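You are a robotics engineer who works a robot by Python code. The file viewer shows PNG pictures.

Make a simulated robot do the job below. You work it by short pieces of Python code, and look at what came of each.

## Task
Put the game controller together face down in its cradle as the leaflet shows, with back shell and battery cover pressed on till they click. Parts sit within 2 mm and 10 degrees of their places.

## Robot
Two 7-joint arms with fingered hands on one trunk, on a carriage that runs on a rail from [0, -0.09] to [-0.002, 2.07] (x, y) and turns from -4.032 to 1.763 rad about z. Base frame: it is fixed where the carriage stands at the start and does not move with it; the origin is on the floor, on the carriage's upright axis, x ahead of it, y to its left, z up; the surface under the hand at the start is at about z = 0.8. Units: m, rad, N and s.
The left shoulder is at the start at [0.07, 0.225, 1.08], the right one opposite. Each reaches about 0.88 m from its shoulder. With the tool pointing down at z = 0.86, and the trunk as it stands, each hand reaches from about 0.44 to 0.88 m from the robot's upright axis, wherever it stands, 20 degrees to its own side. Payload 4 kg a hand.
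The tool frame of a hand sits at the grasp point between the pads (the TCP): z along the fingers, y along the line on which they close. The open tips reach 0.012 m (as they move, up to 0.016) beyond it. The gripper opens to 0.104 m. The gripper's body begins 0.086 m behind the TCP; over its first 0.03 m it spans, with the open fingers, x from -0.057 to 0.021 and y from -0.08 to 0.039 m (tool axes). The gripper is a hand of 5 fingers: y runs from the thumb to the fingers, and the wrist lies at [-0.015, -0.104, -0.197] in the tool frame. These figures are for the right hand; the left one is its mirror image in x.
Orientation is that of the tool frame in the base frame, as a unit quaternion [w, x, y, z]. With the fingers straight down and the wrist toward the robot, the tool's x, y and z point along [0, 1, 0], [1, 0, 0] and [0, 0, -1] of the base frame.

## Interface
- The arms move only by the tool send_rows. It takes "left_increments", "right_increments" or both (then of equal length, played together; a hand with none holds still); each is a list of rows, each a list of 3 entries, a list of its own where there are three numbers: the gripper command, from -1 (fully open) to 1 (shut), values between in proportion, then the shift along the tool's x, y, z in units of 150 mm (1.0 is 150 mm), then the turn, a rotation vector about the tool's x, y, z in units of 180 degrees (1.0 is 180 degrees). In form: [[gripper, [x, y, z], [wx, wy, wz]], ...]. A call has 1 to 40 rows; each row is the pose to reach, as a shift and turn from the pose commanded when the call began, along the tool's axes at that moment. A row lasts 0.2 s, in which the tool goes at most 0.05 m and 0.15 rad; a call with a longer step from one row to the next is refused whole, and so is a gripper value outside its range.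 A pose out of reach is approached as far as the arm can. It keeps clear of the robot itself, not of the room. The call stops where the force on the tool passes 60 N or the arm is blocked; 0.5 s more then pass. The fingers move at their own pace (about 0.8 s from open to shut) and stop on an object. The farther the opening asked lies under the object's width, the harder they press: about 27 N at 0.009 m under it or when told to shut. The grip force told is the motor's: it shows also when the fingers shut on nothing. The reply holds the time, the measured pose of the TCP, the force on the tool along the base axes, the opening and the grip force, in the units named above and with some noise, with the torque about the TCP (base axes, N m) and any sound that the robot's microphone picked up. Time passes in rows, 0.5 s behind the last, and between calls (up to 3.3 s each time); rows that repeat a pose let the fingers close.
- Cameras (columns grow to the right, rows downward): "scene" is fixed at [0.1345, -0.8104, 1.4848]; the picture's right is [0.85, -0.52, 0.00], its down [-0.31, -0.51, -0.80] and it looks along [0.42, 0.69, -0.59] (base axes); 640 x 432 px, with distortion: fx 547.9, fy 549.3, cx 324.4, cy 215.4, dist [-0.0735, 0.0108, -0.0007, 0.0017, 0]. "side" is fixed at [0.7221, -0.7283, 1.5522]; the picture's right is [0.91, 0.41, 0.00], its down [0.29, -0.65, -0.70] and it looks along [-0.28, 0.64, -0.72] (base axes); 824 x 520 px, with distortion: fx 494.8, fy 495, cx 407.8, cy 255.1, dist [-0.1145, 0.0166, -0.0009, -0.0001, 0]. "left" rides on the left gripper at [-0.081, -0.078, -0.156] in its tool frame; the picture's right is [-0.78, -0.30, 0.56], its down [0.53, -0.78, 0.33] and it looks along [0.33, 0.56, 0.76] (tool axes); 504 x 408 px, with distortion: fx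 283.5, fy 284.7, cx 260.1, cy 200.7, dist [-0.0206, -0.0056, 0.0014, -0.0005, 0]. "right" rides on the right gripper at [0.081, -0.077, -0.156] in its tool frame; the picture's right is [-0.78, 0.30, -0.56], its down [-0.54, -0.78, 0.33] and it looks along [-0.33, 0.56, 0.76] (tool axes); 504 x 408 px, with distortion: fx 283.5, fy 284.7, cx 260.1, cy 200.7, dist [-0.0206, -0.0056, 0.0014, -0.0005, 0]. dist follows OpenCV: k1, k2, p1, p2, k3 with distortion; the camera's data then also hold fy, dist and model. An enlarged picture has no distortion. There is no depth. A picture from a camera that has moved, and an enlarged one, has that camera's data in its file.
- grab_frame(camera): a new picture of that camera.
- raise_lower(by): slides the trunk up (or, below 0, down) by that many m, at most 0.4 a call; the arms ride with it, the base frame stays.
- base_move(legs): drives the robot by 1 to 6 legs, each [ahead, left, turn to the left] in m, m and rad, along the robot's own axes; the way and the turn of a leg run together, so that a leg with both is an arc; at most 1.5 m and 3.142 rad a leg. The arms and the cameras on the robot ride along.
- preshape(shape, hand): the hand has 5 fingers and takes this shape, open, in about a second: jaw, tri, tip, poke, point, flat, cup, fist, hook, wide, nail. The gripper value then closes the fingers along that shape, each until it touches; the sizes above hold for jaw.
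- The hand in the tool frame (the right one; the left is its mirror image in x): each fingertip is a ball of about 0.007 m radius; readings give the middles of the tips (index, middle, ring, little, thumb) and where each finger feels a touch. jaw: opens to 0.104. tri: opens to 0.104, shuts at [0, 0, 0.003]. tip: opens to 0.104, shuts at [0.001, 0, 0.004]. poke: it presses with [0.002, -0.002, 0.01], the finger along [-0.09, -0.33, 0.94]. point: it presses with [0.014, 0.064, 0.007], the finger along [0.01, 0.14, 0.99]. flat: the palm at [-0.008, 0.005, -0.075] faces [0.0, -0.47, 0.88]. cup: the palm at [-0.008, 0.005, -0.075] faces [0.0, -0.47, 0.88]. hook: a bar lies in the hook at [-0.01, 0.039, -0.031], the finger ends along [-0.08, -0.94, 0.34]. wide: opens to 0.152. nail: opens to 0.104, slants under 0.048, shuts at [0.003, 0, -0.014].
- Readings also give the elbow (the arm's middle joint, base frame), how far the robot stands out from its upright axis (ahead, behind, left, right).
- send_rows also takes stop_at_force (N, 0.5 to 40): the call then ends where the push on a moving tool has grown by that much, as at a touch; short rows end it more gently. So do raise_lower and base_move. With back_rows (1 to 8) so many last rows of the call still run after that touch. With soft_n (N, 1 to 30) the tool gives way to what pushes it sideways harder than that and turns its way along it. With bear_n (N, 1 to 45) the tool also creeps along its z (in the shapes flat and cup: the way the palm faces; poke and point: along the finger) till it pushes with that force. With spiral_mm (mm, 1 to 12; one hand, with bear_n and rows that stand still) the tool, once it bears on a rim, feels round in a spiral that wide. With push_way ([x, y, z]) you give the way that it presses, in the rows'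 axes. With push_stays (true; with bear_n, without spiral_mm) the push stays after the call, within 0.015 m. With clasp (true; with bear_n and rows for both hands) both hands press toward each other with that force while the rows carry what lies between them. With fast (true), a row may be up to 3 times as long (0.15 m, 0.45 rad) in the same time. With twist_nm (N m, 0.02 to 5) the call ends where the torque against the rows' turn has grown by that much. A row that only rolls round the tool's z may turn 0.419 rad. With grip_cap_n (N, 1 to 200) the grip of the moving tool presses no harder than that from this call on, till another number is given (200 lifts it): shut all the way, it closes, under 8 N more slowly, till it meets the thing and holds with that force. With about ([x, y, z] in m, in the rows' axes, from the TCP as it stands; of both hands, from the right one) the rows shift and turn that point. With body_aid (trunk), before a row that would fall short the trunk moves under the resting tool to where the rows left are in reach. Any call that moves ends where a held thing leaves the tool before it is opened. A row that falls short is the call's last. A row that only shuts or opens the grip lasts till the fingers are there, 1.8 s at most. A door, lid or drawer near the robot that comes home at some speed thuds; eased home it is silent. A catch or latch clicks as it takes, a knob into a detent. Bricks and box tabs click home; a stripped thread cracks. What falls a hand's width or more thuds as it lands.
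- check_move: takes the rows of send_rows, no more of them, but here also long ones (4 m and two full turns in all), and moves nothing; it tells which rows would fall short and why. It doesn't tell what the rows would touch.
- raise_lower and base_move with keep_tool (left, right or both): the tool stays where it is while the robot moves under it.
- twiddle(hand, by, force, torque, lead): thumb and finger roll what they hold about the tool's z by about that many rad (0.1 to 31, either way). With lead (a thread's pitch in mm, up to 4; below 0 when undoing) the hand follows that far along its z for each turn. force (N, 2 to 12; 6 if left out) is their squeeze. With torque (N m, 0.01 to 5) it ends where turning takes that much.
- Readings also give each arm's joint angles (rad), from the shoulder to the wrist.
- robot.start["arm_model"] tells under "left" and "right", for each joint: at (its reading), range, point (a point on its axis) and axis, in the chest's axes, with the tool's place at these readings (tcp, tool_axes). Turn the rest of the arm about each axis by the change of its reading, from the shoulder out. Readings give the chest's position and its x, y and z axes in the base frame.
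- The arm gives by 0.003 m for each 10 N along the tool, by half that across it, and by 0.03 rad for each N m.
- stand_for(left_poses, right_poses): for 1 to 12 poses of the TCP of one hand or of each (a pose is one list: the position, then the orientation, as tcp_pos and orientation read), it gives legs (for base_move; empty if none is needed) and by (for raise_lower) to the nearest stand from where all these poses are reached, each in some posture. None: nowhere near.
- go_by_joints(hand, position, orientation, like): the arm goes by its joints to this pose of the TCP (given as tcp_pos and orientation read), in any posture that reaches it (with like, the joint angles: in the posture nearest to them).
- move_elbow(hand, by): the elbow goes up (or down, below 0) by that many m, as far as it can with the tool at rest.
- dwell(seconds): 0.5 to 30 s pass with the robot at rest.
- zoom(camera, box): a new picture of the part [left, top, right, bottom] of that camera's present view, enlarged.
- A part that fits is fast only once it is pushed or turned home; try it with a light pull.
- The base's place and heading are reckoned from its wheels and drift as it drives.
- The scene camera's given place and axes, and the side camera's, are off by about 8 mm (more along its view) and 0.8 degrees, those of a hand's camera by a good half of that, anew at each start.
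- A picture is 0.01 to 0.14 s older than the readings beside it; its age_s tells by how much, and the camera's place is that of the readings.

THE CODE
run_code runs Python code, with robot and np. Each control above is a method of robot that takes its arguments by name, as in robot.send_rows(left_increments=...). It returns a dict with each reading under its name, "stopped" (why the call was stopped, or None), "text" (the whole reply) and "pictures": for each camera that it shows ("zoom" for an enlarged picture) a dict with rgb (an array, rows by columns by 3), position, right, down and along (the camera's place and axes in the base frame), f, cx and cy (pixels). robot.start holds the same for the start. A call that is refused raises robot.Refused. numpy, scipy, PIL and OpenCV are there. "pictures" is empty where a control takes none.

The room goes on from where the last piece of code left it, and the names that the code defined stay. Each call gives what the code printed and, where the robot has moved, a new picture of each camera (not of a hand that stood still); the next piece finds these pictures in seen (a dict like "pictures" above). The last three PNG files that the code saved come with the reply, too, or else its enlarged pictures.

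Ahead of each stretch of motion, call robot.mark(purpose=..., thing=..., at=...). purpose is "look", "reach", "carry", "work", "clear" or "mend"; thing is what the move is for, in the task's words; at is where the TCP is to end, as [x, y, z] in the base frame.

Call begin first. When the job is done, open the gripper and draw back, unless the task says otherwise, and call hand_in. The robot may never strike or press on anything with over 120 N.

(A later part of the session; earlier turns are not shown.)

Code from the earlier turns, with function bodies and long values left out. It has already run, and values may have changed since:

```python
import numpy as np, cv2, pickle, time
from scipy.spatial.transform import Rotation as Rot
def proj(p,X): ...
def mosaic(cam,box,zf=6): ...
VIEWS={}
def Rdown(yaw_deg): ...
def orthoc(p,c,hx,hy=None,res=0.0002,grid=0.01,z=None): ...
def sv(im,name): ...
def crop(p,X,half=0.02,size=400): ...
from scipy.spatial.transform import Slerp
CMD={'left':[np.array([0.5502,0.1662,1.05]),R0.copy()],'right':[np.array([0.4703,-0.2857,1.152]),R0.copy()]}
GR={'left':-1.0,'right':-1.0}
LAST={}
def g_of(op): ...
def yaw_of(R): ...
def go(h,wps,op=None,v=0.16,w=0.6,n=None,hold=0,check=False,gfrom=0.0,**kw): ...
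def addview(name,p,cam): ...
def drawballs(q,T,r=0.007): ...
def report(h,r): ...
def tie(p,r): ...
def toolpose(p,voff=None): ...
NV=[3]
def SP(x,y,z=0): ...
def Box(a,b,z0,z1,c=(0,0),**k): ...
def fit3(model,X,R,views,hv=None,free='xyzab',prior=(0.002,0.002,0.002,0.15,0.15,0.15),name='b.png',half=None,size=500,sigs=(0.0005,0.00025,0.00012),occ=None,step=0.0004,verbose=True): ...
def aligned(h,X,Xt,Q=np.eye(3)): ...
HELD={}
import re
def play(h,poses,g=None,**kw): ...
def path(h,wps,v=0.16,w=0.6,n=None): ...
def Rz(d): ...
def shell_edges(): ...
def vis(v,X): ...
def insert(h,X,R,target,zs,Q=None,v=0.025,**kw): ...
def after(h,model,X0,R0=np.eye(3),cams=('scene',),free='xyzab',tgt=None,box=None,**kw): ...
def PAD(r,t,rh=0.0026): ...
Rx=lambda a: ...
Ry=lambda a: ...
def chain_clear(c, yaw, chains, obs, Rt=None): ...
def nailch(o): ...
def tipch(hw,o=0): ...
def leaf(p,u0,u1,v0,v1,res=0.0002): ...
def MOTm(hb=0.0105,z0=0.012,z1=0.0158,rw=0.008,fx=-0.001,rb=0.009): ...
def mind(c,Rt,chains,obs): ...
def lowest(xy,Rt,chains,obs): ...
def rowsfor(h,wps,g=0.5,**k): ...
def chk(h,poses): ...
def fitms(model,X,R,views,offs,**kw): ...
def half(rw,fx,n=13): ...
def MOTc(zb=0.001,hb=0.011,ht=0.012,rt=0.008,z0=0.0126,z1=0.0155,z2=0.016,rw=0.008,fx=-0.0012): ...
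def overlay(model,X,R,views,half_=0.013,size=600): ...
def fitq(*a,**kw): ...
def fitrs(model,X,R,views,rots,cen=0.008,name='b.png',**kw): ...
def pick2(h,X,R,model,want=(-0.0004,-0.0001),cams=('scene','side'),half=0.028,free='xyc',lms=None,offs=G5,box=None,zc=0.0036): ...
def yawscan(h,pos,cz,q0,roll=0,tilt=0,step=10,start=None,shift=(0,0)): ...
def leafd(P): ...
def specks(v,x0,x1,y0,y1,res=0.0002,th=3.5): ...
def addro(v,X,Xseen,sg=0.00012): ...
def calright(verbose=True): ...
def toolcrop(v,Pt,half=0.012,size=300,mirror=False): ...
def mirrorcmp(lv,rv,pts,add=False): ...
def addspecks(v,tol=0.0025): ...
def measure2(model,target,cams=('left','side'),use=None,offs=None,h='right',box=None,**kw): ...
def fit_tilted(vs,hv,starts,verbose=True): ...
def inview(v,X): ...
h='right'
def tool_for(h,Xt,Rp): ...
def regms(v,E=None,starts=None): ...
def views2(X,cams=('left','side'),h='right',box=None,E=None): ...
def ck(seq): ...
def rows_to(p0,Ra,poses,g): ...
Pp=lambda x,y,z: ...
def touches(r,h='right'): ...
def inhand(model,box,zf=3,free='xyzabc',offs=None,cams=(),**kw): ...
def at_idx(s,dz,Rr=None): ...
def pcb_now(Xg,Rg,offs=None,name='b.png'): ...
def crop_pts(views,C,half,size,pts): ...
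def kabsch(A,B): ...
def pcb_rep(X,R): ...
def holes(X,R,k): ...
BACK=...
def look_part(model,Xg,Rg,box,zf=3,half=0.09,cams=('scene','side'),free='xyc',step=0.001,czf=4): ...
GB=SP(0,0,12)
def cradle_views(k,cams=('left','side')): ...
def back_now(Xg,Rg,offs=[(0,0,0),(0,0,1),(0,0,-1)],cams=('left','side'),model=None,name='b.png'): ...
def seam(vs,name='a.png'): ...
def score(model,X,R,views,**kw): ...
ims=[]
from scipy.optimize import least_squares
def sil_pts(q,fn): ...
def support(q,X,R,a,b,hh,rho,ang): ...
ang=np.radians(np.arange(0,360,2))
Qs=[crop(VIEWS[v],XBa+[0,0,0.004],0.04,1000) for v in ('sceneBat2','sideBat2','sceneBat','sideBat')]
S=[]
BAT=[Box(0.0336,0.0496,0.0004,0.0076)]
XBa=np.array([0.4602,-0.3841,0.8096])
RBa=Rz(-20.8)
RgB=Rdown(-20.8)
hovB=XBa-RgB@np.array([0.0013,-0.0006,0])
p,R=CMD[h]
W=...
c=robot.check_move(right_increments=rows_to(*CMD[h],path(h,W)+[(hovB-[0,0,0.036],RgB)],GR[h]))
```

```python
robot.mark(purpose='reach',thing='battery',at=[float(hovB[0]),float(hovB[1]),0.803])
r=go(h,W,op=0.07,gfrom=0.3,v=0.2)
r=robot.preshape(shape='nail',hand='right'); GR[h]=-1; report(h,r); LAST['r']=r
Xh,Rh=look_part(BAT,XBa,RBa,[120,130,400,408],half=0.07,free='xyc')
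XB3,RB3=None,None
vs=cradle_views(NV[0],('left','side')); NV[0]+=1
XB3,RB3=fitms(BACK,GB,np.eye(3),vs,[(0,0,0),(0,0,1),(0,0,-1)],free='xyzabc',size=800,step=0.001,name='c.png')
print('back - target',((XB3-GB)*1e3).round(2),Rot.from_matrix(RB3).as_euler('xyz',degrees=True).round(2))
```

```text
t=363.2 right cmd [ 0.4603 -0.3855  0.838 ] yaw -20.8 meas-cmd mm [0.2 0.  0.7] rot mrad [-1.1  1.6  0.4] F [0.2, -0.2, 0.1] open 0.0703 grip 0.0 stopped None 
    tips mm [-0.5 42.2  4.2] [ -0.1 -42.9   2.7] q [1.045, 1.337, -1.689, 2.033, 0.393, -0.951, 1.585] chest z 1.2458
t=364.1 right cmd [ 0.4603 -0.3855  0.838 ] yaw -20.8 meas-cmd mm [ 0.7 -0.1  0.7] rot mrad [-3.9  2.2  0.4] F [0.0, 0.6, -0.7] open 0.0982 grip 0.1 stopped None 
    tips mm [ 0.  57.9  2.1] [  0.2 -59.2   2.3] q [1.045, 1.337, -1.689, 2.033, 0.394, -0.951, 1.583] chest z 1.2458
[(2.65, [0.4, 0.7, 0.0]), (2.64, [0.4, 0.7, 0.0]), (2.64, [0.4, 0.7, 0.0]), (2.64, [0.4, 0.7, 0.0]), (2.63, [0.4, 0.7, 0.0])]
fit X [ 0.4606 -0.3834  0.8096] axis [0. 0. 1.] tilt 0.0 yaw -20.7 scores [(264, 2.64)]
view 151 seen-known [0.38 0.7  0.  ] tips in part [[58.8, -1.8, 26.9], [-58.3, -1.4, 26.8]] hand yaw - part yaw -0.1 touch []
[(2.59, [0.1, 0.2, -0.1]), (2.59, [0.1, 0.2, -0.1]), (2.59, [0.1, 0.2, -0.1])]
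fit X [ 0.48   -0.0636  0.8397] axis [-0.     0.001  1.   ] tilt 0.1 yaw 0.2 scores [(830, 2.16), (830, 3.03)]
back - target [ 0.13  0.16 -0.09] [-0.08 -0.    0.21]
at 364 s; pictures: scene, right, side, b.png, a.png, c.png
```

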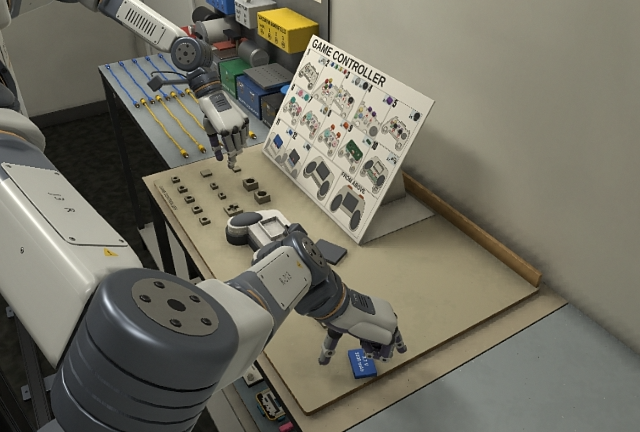

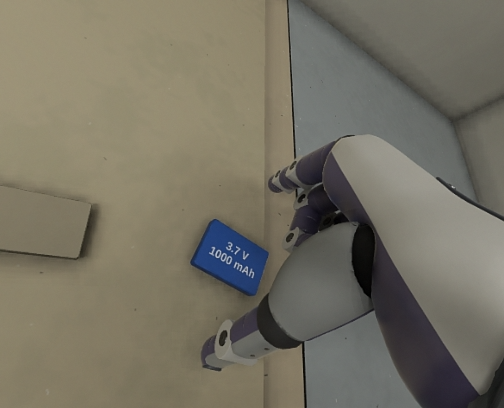

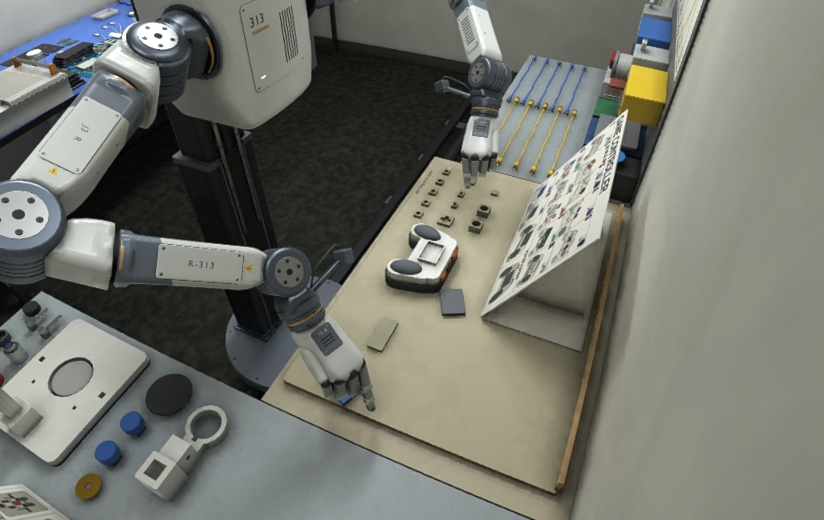

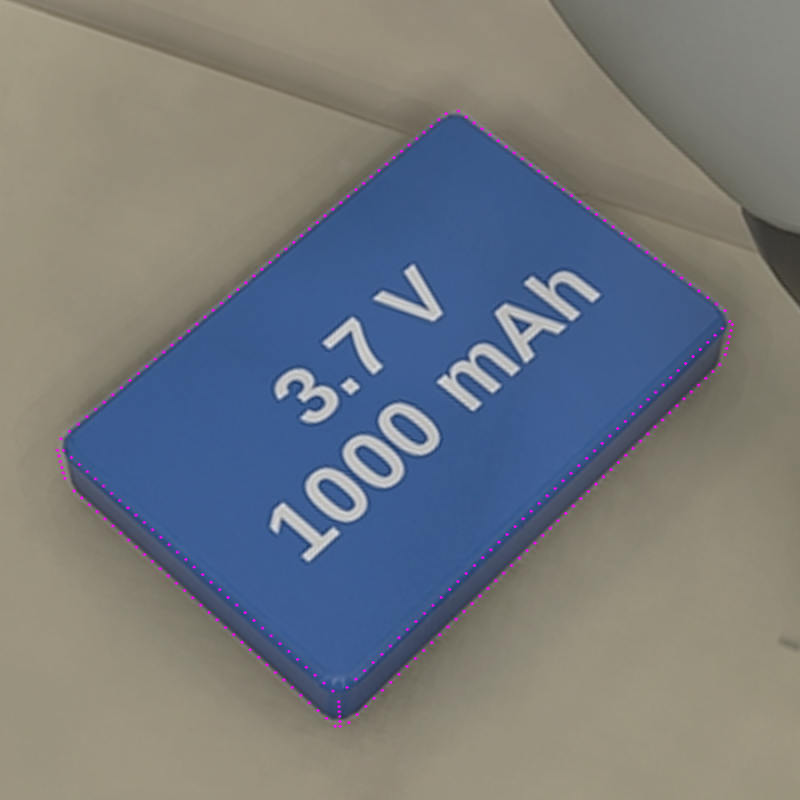

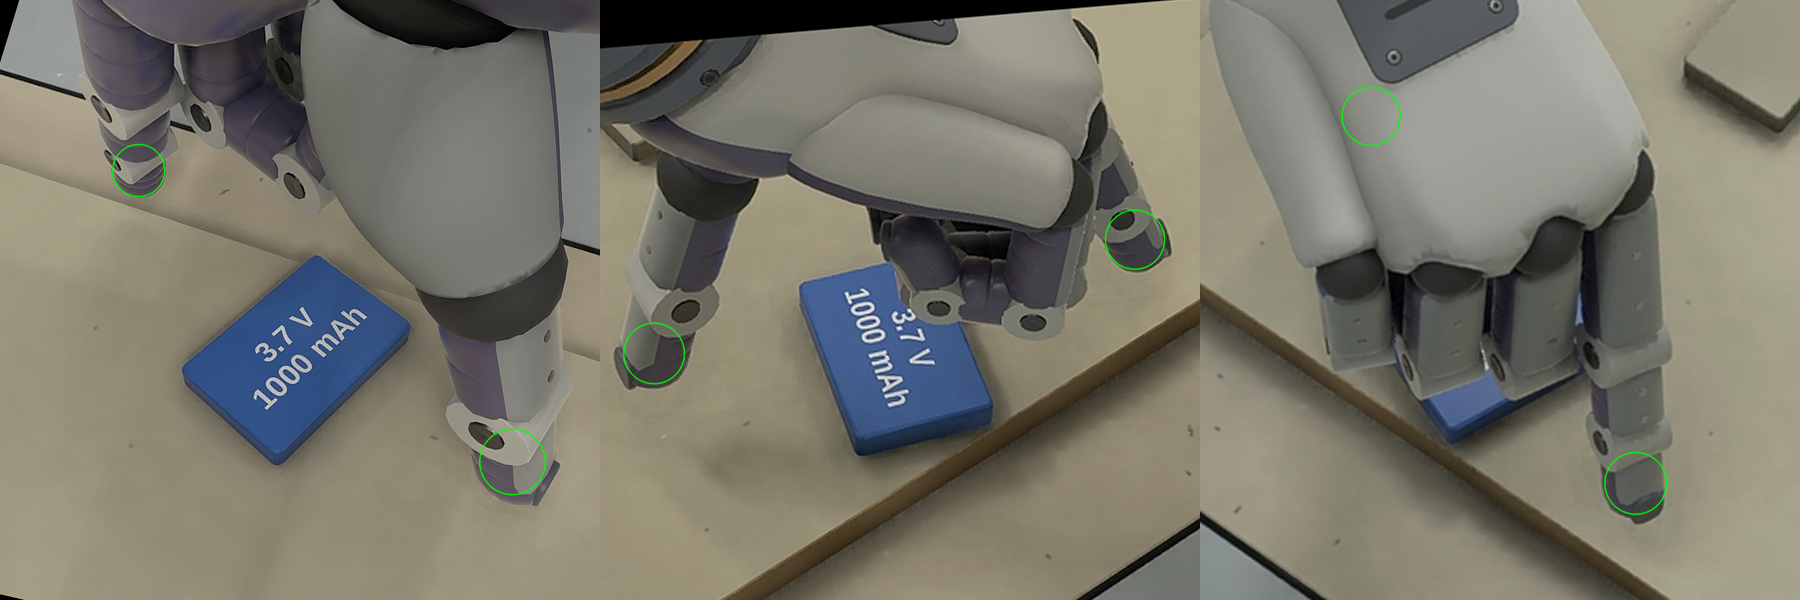

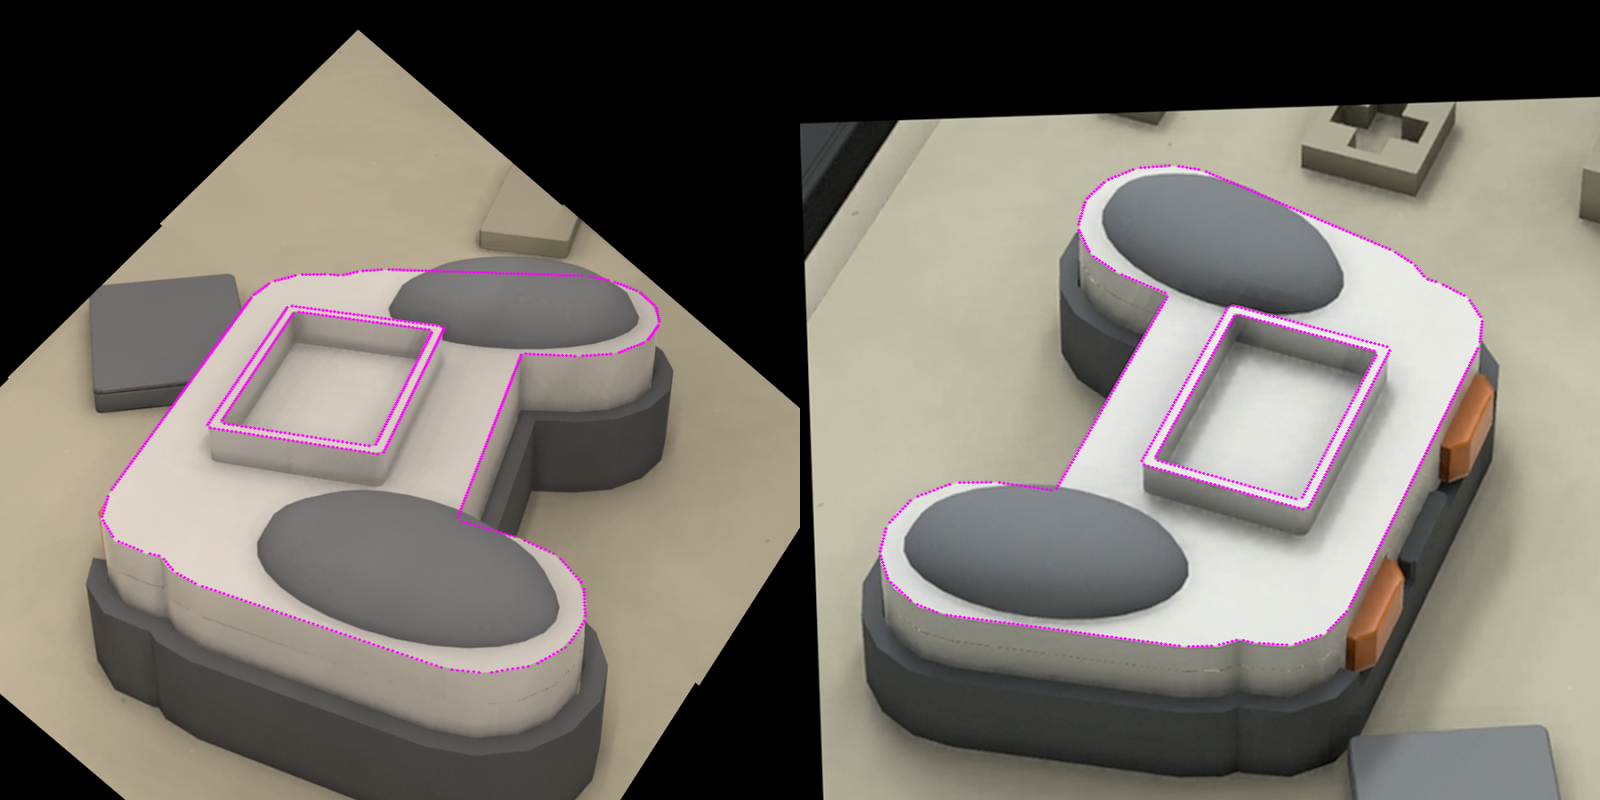

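```python
p,R=CMD[h]; XBa=Xh.copy(); RBa=Rh.copy()
zs=[0.835,0.828,0.820,0.813,0.8085,0.8075]
gs=[g_of(o) for o in (0.075,0.05,0.044,0.044,0.044,0.044)]
r=play(h,[(np.array([p[0],p[1],z]),R) for z in zs],gs,stop_at_force=3) if False else play(h,[(np.array([p[0],p[1],z]),R) for z in zs],gs)
r=play(h,[(np.array([p[0],p[1],z]),R) for z in (0.806,0.8048,0.8036,0.8026,0.8016,0.8006)],stop_at_force=2.5)
Xh,Rh=look_part(BAT,XBa,RBa,[150,150,380,380],half=0.05,free='xyc')
```

```text
t=365.8 right cmd [ 0.4603 -0.3855  0.8075] yaw -20.8 meas-cmd mm [ 1.9  0.9 -0.3] rot mrad [-3.9  2.2  0.4] F [-0.3, -0.1, 0.4] open 0.0431 grip 0.1 stopped None 
    tips mm [  0.4  29.5 -14.2] [  0.4 -30.7 -14.8] q [0.984, 1.286, -1.698, 1.965, 0.319, -0.918, 1.646] chest z 1.2458
t=367.4 right cmd [ 0.4603 -0.3855  0.8045] yaw -20.8 meas-cmd mm [0.6 1.1 0. ] rot mrad [-3.9  2.2  0.4] F [0.2, -1.2, 0.4] open 0.0439 grip 0.0 stopped stopped in row 5 (right hand): the force on the tool changed by as much as was asked; the commanded pose now lies on the row's line, as far along as the tool got 
    tips mm [  0.4  29.5 -14.2] [  0.4 -30.7 -14.8] q [0.976, 1.281, -1.696, 1.957, 0.312, -0.911, 1.651] chest z 1.2457
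    >> stopped in row 5 (right hand): the force on the tool changed by as much as was asked; the commanded pose now lies on the row's line, as far along as the tool got
[(2.22, [0.3, 0.5, 0.0]), (2.21, [0.3, 0.5, 0.0]), (2.21, [0.3, 0.5, 0.0]), (2.21, [0.3, 0.5, 0.0]), (2.2, [0.3, 0.4, 0.0])]
fit X [ 0.4609 -0.3829  0.8096] axis [0. 0. 1.] tilt 0.0 yaw -20.6 scores [(264, 2.21)]
view 153 seen-known [0.28 0.46 0.  ] tips in part [[30.2, -0.8, 9.0], [-30.0, -0.6, 9.7]] hand yaw - part yaw -0.1 touch []
at 367 s; pictures: scene, right, side, b.png, a.png
```

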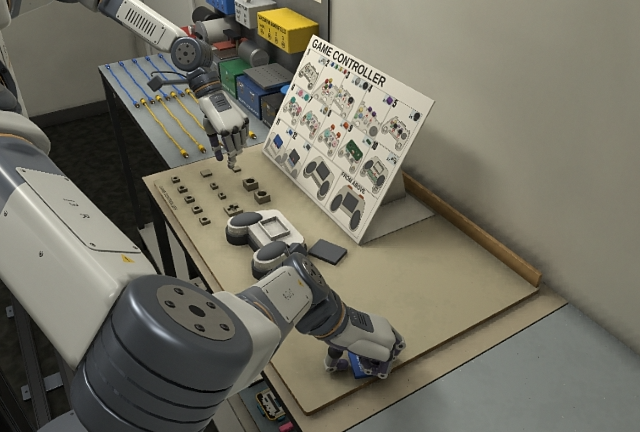

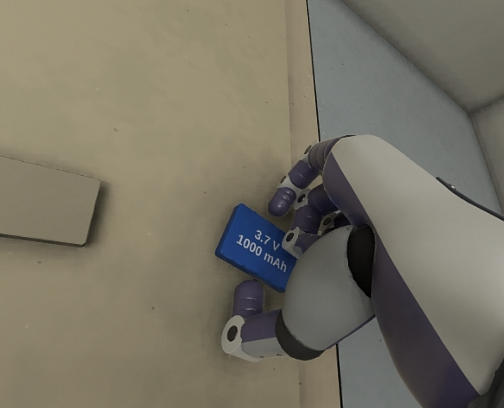

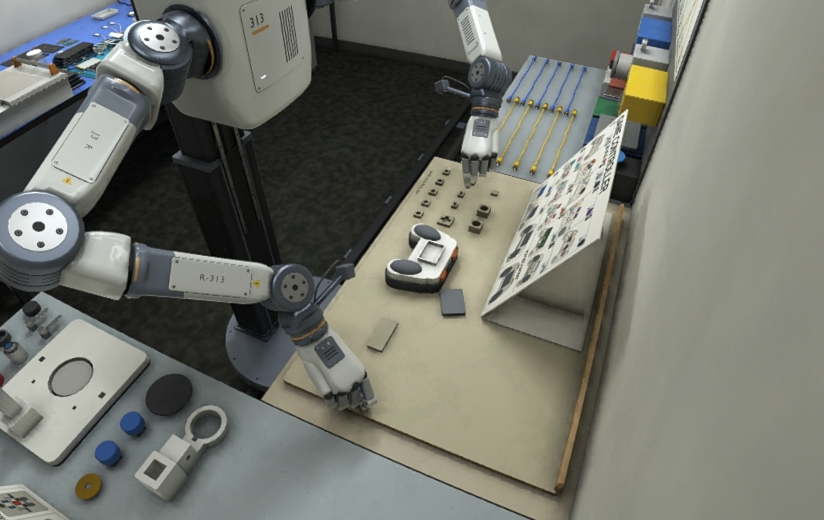

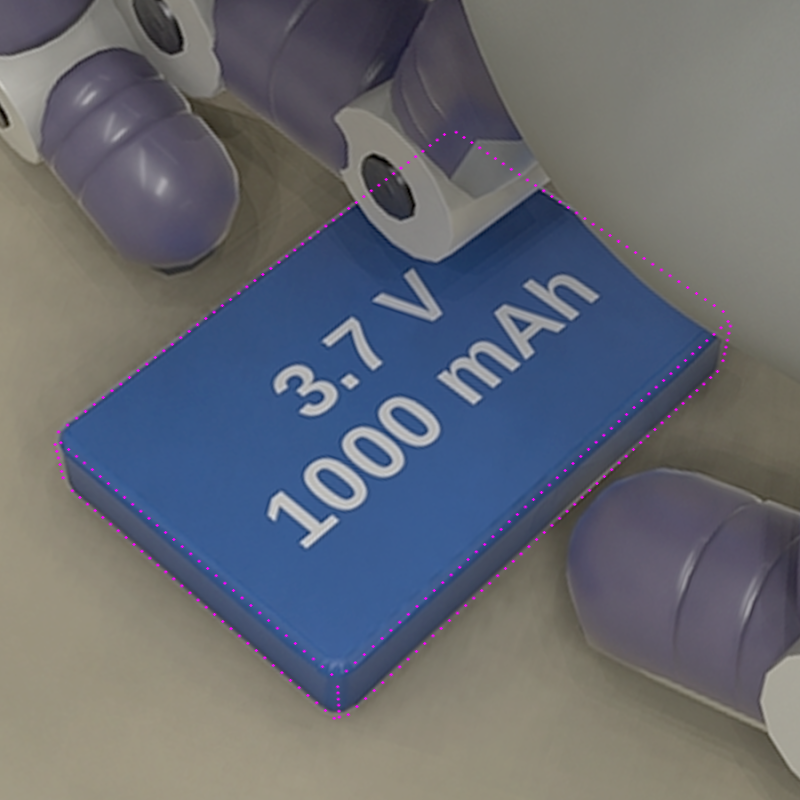

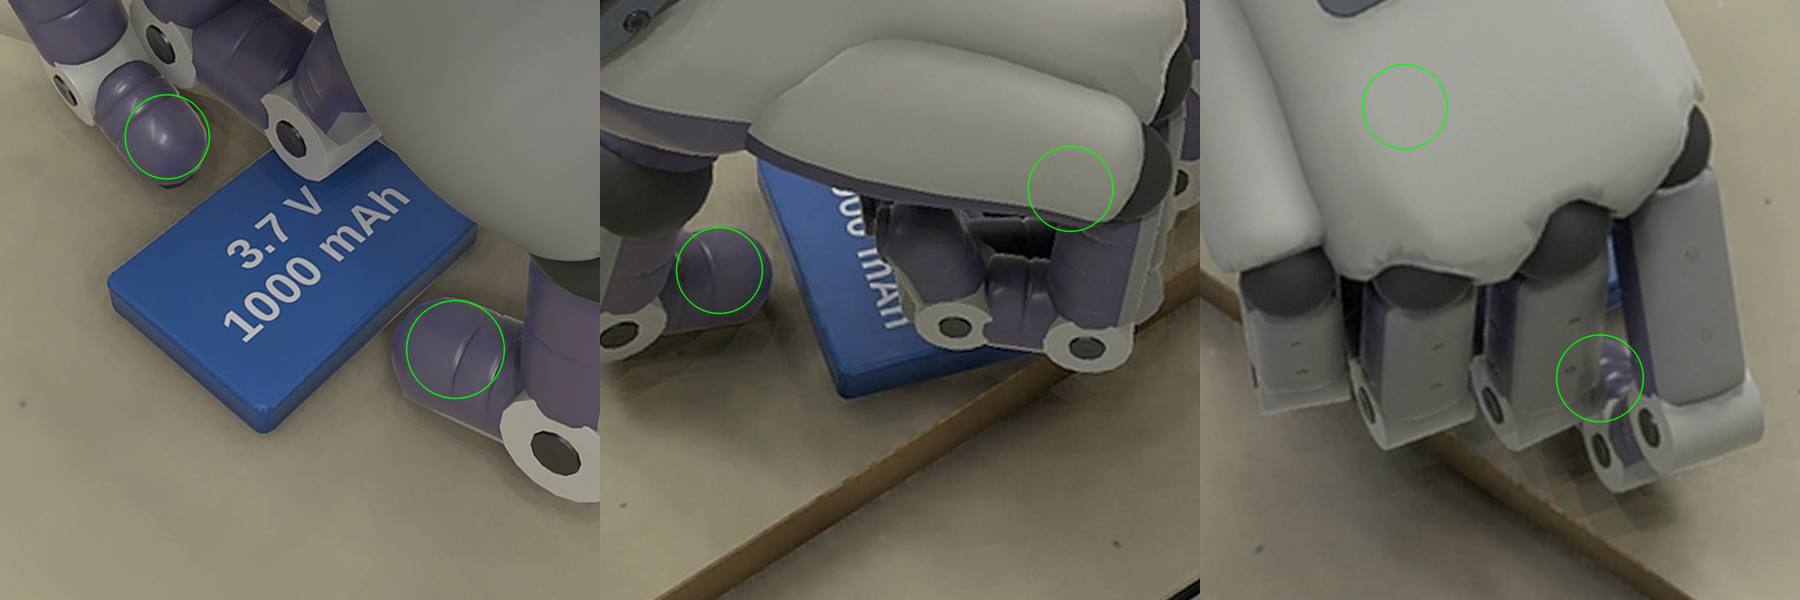

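```python
p,R=CMD[h]; XBa=Xh.copy(); RBa=Rh.copy()
r=play(h,[(p,R)]*5,[g_of(0.044)]*3+[1.0,1.0],bear_n=3.5,grip_cap_n=3.5)
Xh,Rh=look_part(BAT,XBa,RBa,[150,150,380,380],half=0.05,free='xyc')
print(re.search('right_fingertips.*',r['text']).group(0))
```

```text
t=368.9 right cmd [ 0.4612 -0.385   0.8036] yaw -20.8 meas-cmd mm [0. 0. 0.] rot mrad [-3.3 -2.3  0.4] F [1.3, -0.7, 3.2] open 0.0335 grip 3.8 stopped None 
    tips mm [  2.   22.2 -14.2] [  0.5 -26.6 -14.9] q [0.974, 1.279, -1.695, 1.955, 0.307, -0.911, 1.655] chest z 1.2457
    >> left_mean force: [-0.21, -0.33, 0.14] | right_mean force: [1.05, -0.82, 3.45] | right_touch: [[0.0059, 0.0177, -0.0071], -, -, -, [0.0008, -0.0235, -0.0091]]
[(2.06, [-0.6, 0.4, 0.0]), (2.06, [-0.7, 0.4, 0.0]), (2.06, [-0.6, 0.4, 0.0]), (2.05, [-0.6, 0.4, 0.0]), (2.01, [-0.4, 0.4, 0.0])]
fit X [ 0.4602 -0.3825  0.8096] axis [0. 0. 1.] tilt 0.0 yaw -19.1 scores [(206, 2.06)]
view 154 seen-known [-0.67  0.42  0.  ] tips in part [[24.2, -0.3, 8.2], [-24.6, -0.4, 8.8]] hand yaw - part yaw -1.7 touch [[19.9, 3.7, 1.1], [-21.5, -0.2, 3.0]]
right_fingertips: [[0.002, 0.0222, -0.0142], [-0.0088, -0.0043, -0.0467], [-0.0253, -0.0072, -0.0541], [-0.0361, -0.009, -0.0616], [0.0005, -0.0266, -0.0149]]
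at 369 s; pictures: scene, right, side, b.png, a.png
```

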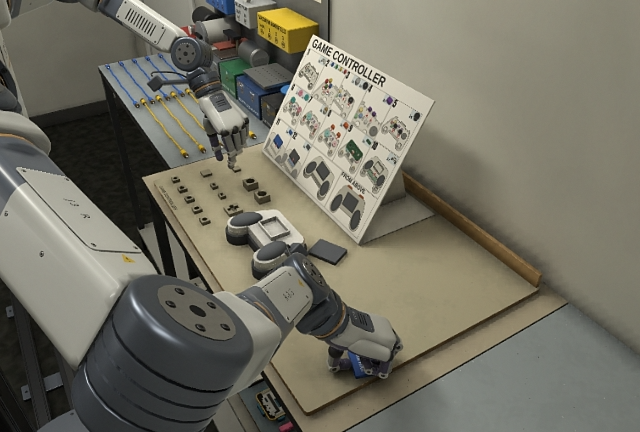

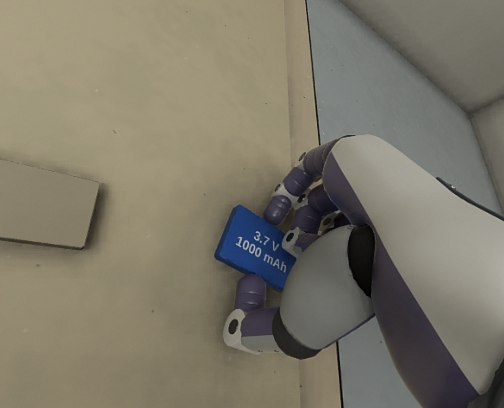

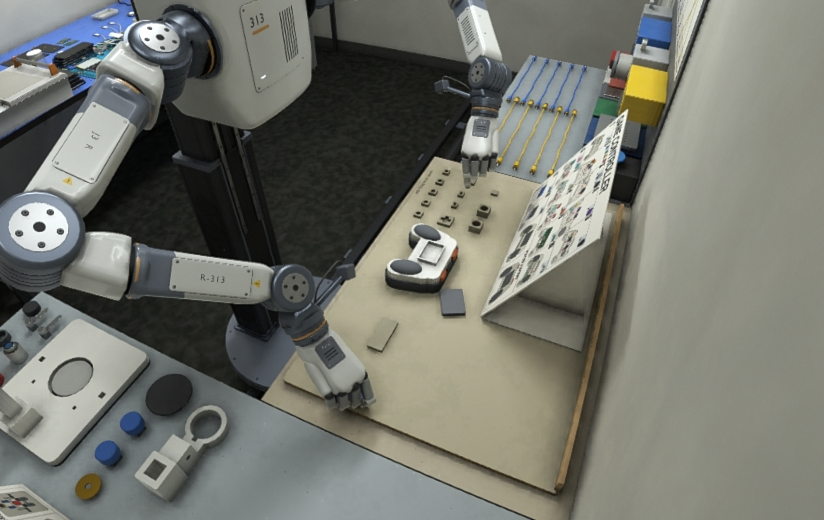

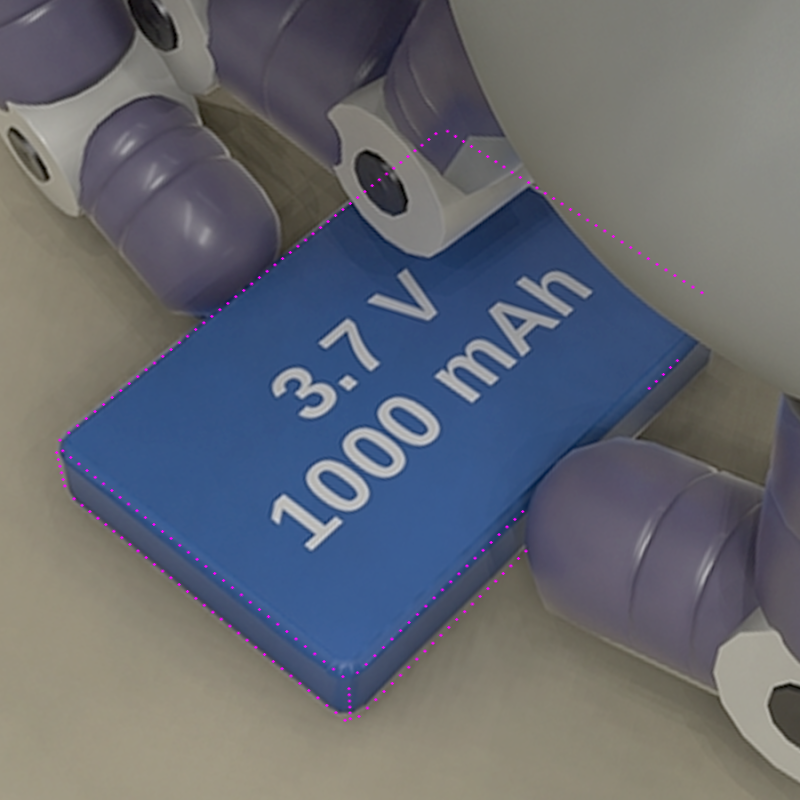

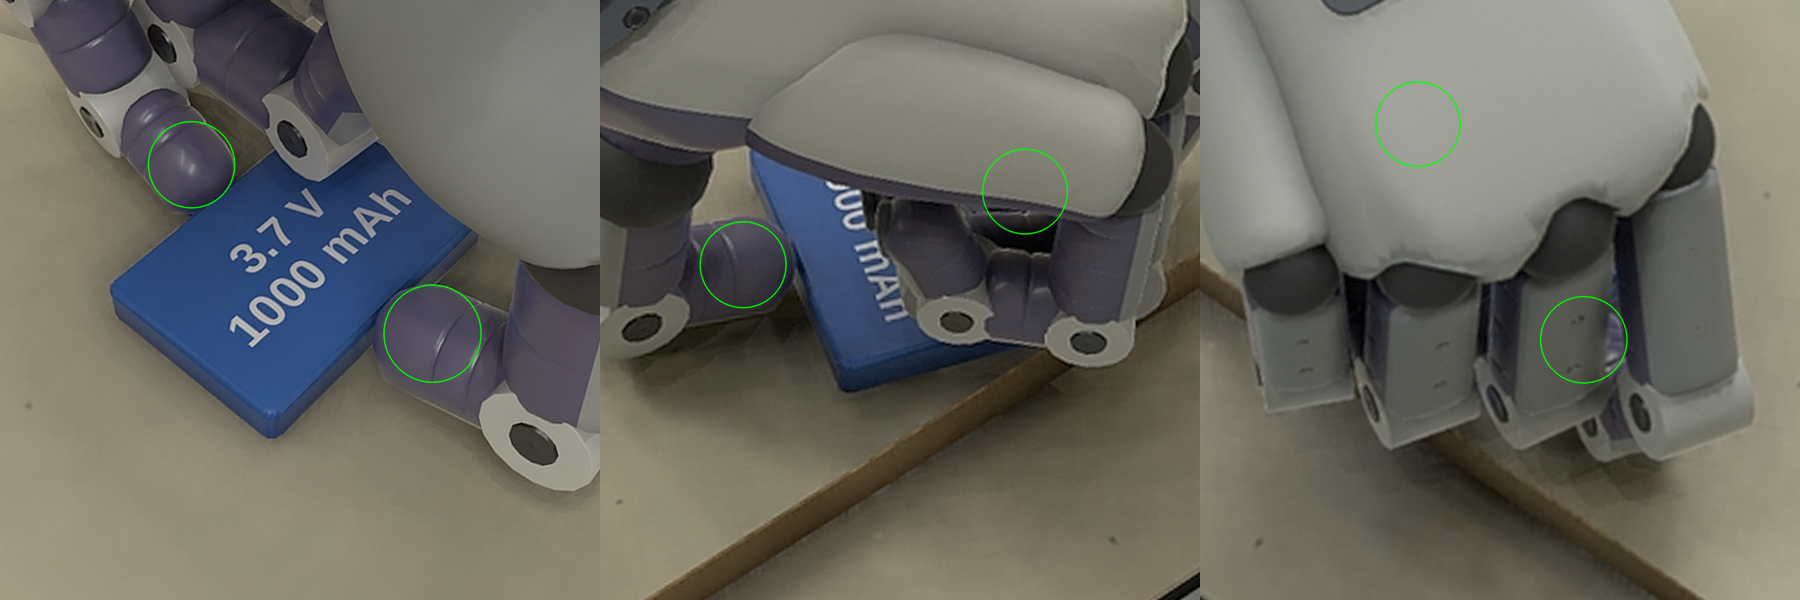

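```python
p,R=CMD[h]; H0=[x.copy() for x in HELD[h]]
BAYTOP=SP(-2,0,29.2); pt,Rn=tool_for(h,BAYTOP,np.eye(3)); print(pt,yaw_of(Rn))
robot.mark(purpose='carry',thing='battery',at=[float(x) for x in pt])
pb,_=tool_for(h,[0.4633,-0.2586,0.8225],np.eye(3))
W=[(p+[0,0,0.009],R,0.3),(p+[0.0003,0.012,0.013],Rdown(-19.5),0.25),(pb,Rn)]
r=go(h,W,v=0.14)
X,Rr=inhand(BAT,[150,150,380,380],offs=[(0,0,0),(0,0,-1.5),(0,0,-4)],size=800,step=0.001)
```

```text
[ 0.4799 -0.0655  0.8509] -1.6727833852312304
t=371.1 right cmd [ 0.4653 -0.2603  0.8165] yaw -1.7 meas-cmd mm [-1.2  0.2 -0.5] rot mrad [1.  2.8 0.9] F [-0.5, 0.5, -0.1] open 0.0295 grip 3.4 stopped None 
    tips mm [  2.   22.2 -14.2] [  0.8 -23.9 -15. ] q [1.011, 1.105, -1.71, 2.059, 0.293, -0.977, 1.485] chest z 1.2458
    >> right_touch: [[0.0022, 0.016, -0.0129], -, -, -, [0.0004, -0.0178, -0.0129]]
[(2.18, [1.0, -0.4, 0.4]), (2.18, [1.4, -0.7, -0.3]), (1.59, [-0.2, -0.4, -2.8])]
fit X [ 0.4631 -0.2587  0.8229] axis [0.04  0.048 0.998] tilt 3.6 yaw -1.2 scores [(187, 2.19)]
in tool [ 1.38 -1.31 -6.87] change [-0.22  0.74 -0.81] turn deg (tool axes) [ 2.01 -2.74  1.08]
pose [ 0.4631 -0.2587  0.8229] [-1.2  2.2 -2.8] tips in part [[ 23.2   0.    8.3]
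 [-22.9  -0.7   7.2]] touch [array([17.1,  0.4,  6.7]), array([-16.7,  -1.1,   5.3])]
at 371 s; pictures: scene, right, side, b.png
```

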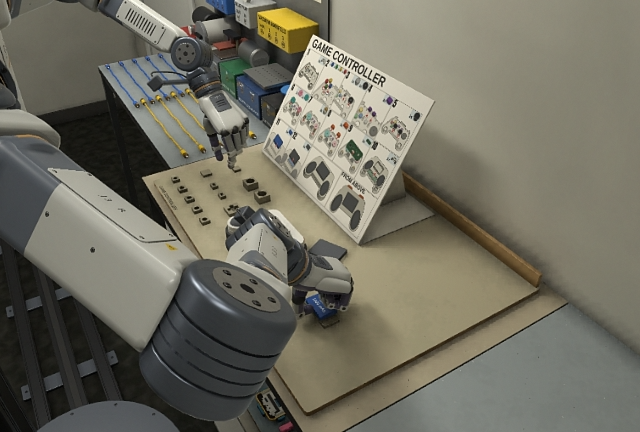

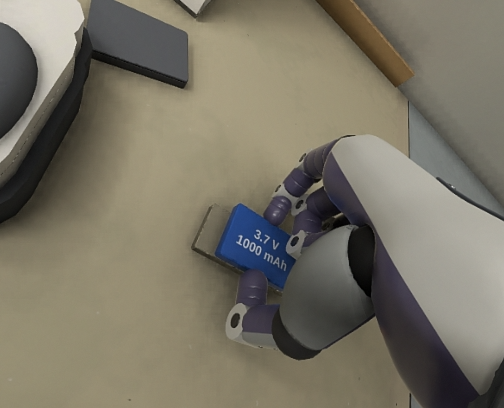

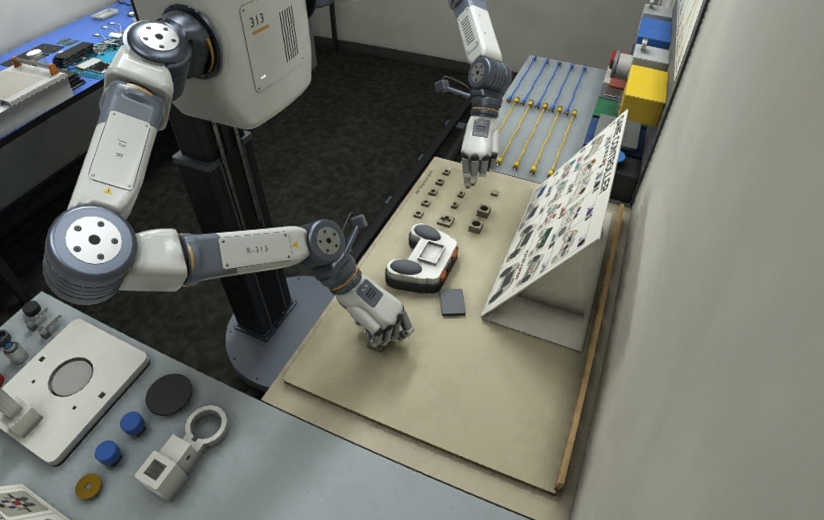

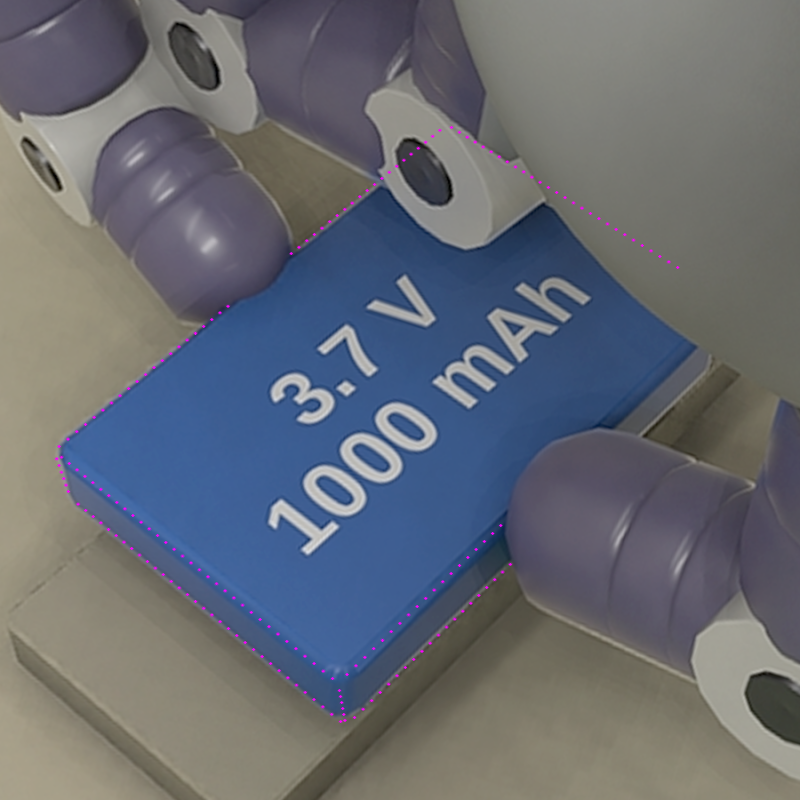

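```python
p,R=CMD[h]
HELD[h]=(HELD[h][0]*0.6+H0[0]*0.4, Slerp([0,1],Rot.from_matrix([H0[1],HELD[h][1]]))(0.3).as_matrix())
pt,Rn=tool_for(h,BAYTOP+[0,0,0.005],np.eye(3)); Rn=Rdown(yaw_of(Rn)); print(pt,yaw_of(Rn))
def at(x,y,z): return tool_for(h,[x,y,z],np.eye(3))[0]
W=[(at(0.466,-0.232,0.853),Rn),(at(0.471,-0.18,0.871),Rn),(at(0.4765,-0.09,0.870),Rn),(pt,Rn,0.4)]
r=go(h,W,v=0.13,hold=1)
def part_now(model,Xg,Rg,box=[130,140,390,400],cams=('left','side'),offs=[(0,0,0),(0,0,-1.5),(0,0,1.5)],name='b.png',usehand=True,free='xyzabc'):
    k=NV[0]; NV[0]+=1; hv=h+str(k)
    p_=addview(hv,mosaic(h,box,3),h); tie(p_,LAST['r'])
    vs=cradle_views(k,cams)
    # register the hand view to the back shell
    Xb,Rb=fit3(BACK,XB3,RB3,[hv],hv=hv,free='xyz',size=700,step=0.001,name='c.png',verbose=False,prior=(0.003,)*3+(0.1,)*3)
    p_['shift']=Xb-XB3; print('hand view shift mm',(p_['shift']*1e3).round(2))
    t,Rt=toolpose(p_)
    if Xg is None: Xg=t+Rt@HELD[h][0]-p_['shift']; Rg=Rt@HELD[h][1]
    V_=([hv] if usehand else [])+vs
    X,R=fitms(model,Xg,Rg,V_,offs,hv=hv,free=free,size=600,step=0.001,name=name)
    print('part - bay top mm',((X-BAYC)*1e3).round(2),'xyz deg',Rot.from_matrix(RB3.T@R).as_euler('xyz',degrees=True).round(2))
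    print('tips in part',((t-p_['shift']+p_['tips'][[0,4]]@Rt.T-X)@R*1e3).round(1).tolist())
    return X,R,[hv]+vs
BAYC=XB3+RB3@np.array([-0.002,0,0.0172])
X,Rr,vs=part_now(BAT,None,None)
```

```text
[ 0.4796 -0.0652  0.8554] -1.3503315055880927
t=373.6 right cmd [ 0.4796 -0.0652  0.8554] yaw -1.4 meas-cmd mm [ 1.1 -0.7 -1.3] rot mrad [-4.2  1.5 -0.5] F [-0.5, -0.1, 0.7] open 0.029 grip 3.0 stopped None 
    tips mm [  1.8  20.8 -13.9] [  0.8 -23.9 -15. ] q [1.072, 0.567, -1.646, 1.998, 0.391, -1.433, 1.592] chest z 1.2461
    >> right_touch: [[0.002, 0.0159, -0.0134], -, -, -, [0.001, -0.0179, -0.0124]]
hand view shift mm [ 0.96  0.03 -0.48]
[(2.08, [0.7, 0.2, -0.6]), (2.08, [0.6, 0.2, -0.6]), (2.03, [0.7, 0.1, -0.7])]
fit X [ 0.4787 -0.064   0.8606] axis [ 0.013 -0.003  1.   ] tilt 0.8 yaw 0.5 scores [(184, 2.23), (189, 2.6), (214, 1.49)]
part - bay top mm [ 0.65 -0.4   3.73] xyz deg [0.26 0.74 0.26]
tips in part [[21.6, -0.5, 8.3], [-23.1, -0.1, 8.8]]
at 374 s; pictures: scene, right, side, c.png, b.png
```

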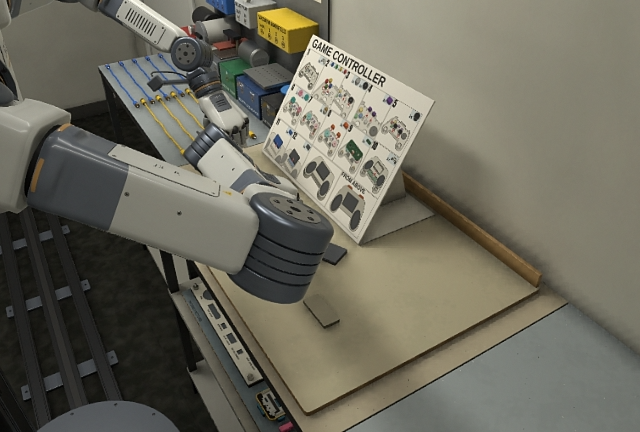

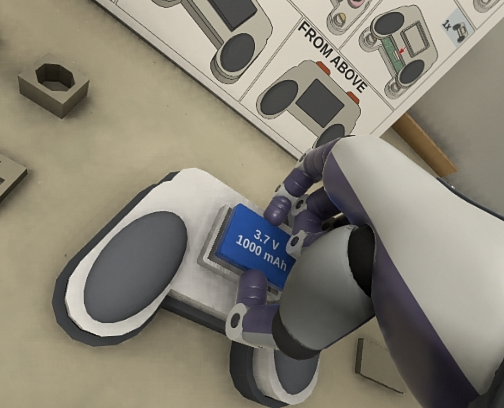

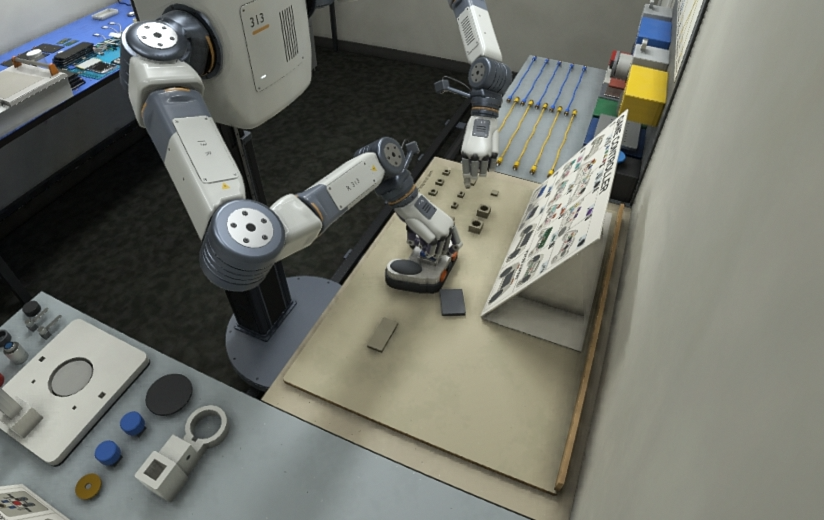

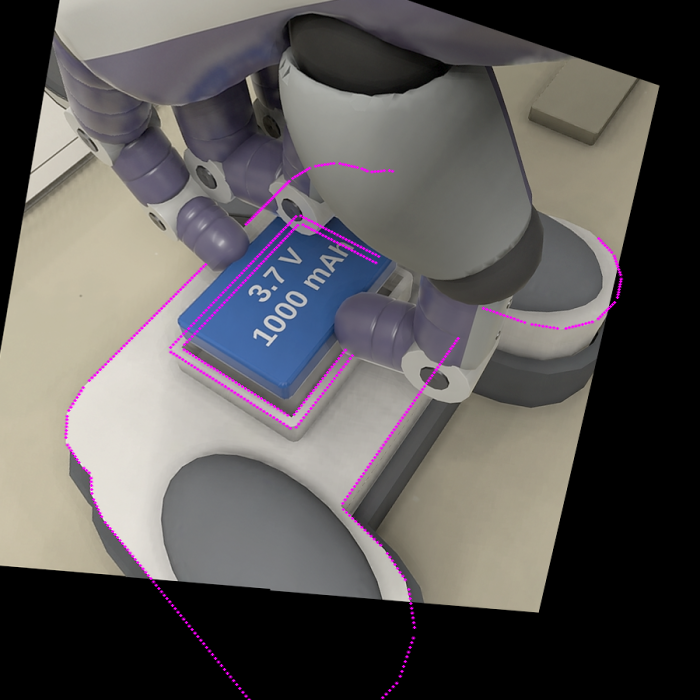

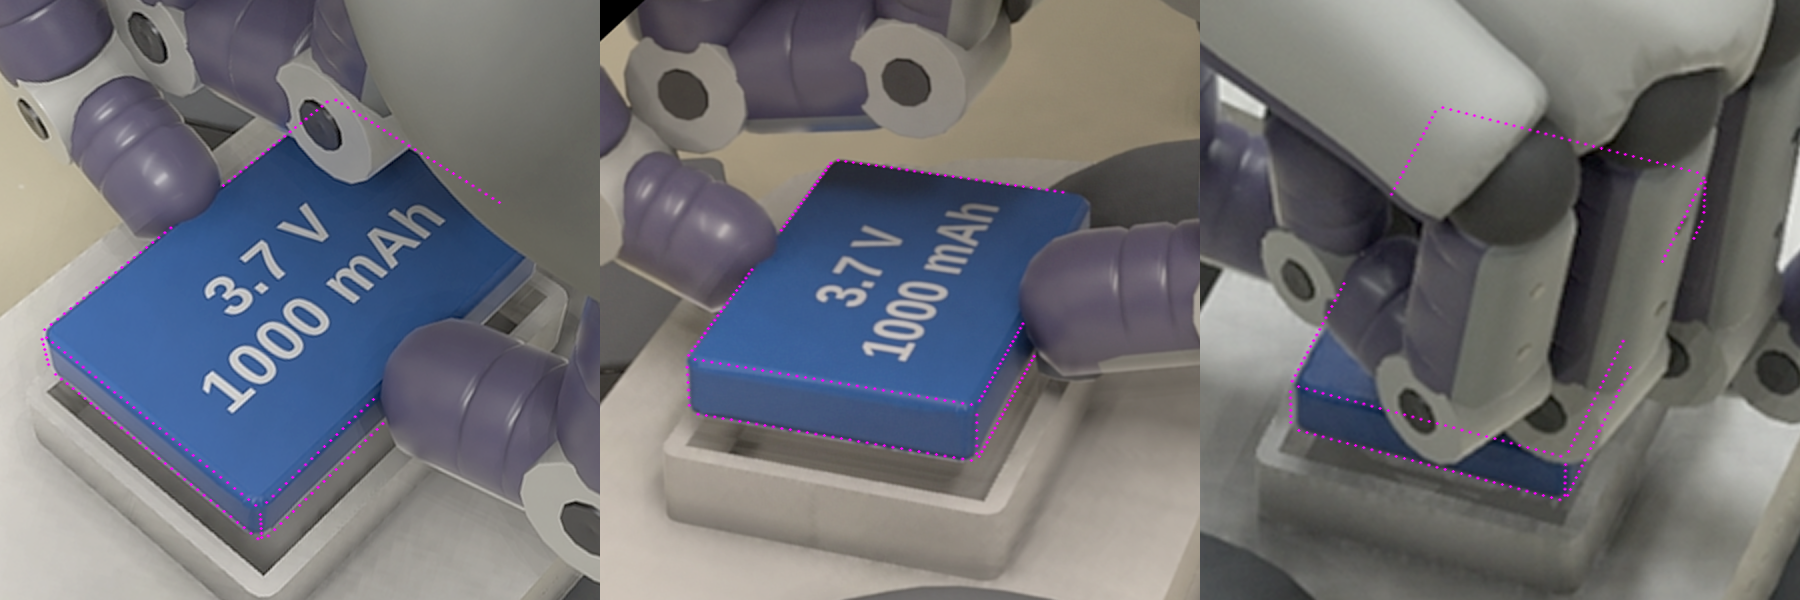

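```python
p,R=CMD[h]; Q=Rz(-0.25)
d=BAYC-X
pts=[]
for f,z in ((0.7,0.0026),(1,0.0012),(1,0.0001),(1,0.0001)):
    tg=X+np.array([d[0]*f,d[1]*f,d[2]+z]); pts.append(aligned(h,X,tg,Q))
r=play(h,pts)
X,Rr,vs=part_now(BAT,None,None)
```

```text
t=374.5 right cmd [ 0.4789 -0.0648  0.8518] yaw -1.6 meas-cmd mm [ 0.3 -0.3 -1.8] rot mrad [-4.2  1.5  3.9] F [0.6, -0.4, 1.1] open 0.029 grip 3.4 stopped None 
    tips mm [  1.8  20.8 -13.9] [  0.8 -23.9 -15. ] q [1.063, 0.564, -1.649, 1.995, 0.38, -1.431, 1.595] chest z 1.2461
    >> right_touch: [[0.003, 0.0168, -0.012], -, -, -, [0.0012, -0.0179, -0.0133]]
hand view shift mm [ 0.96  0.18 -0.74]
[(2.47, [0.6, 0.5, -0.8]), (2.47, [0.6, 0.5, -0.8]), (2.46, [0.6, 0.5, -0.8])]
fit X [ 0.4772 -0.0628  0.8569] axis [0.001 0.01  1.   ] tilt 0.6 yaw 0.1 scores [(184, 3.39), (191, 2.89), (215, 1.31)]
part - bay top mm [-0.82  0.75  0.04] xyz deg [-0.51  0.08 -0.08]
tips in part [[21.8, -0.8, 8.2], [-22.9, -0.8, 9.2]]
at 375 s; pictures: scene, right, side, c.png, b.png
```

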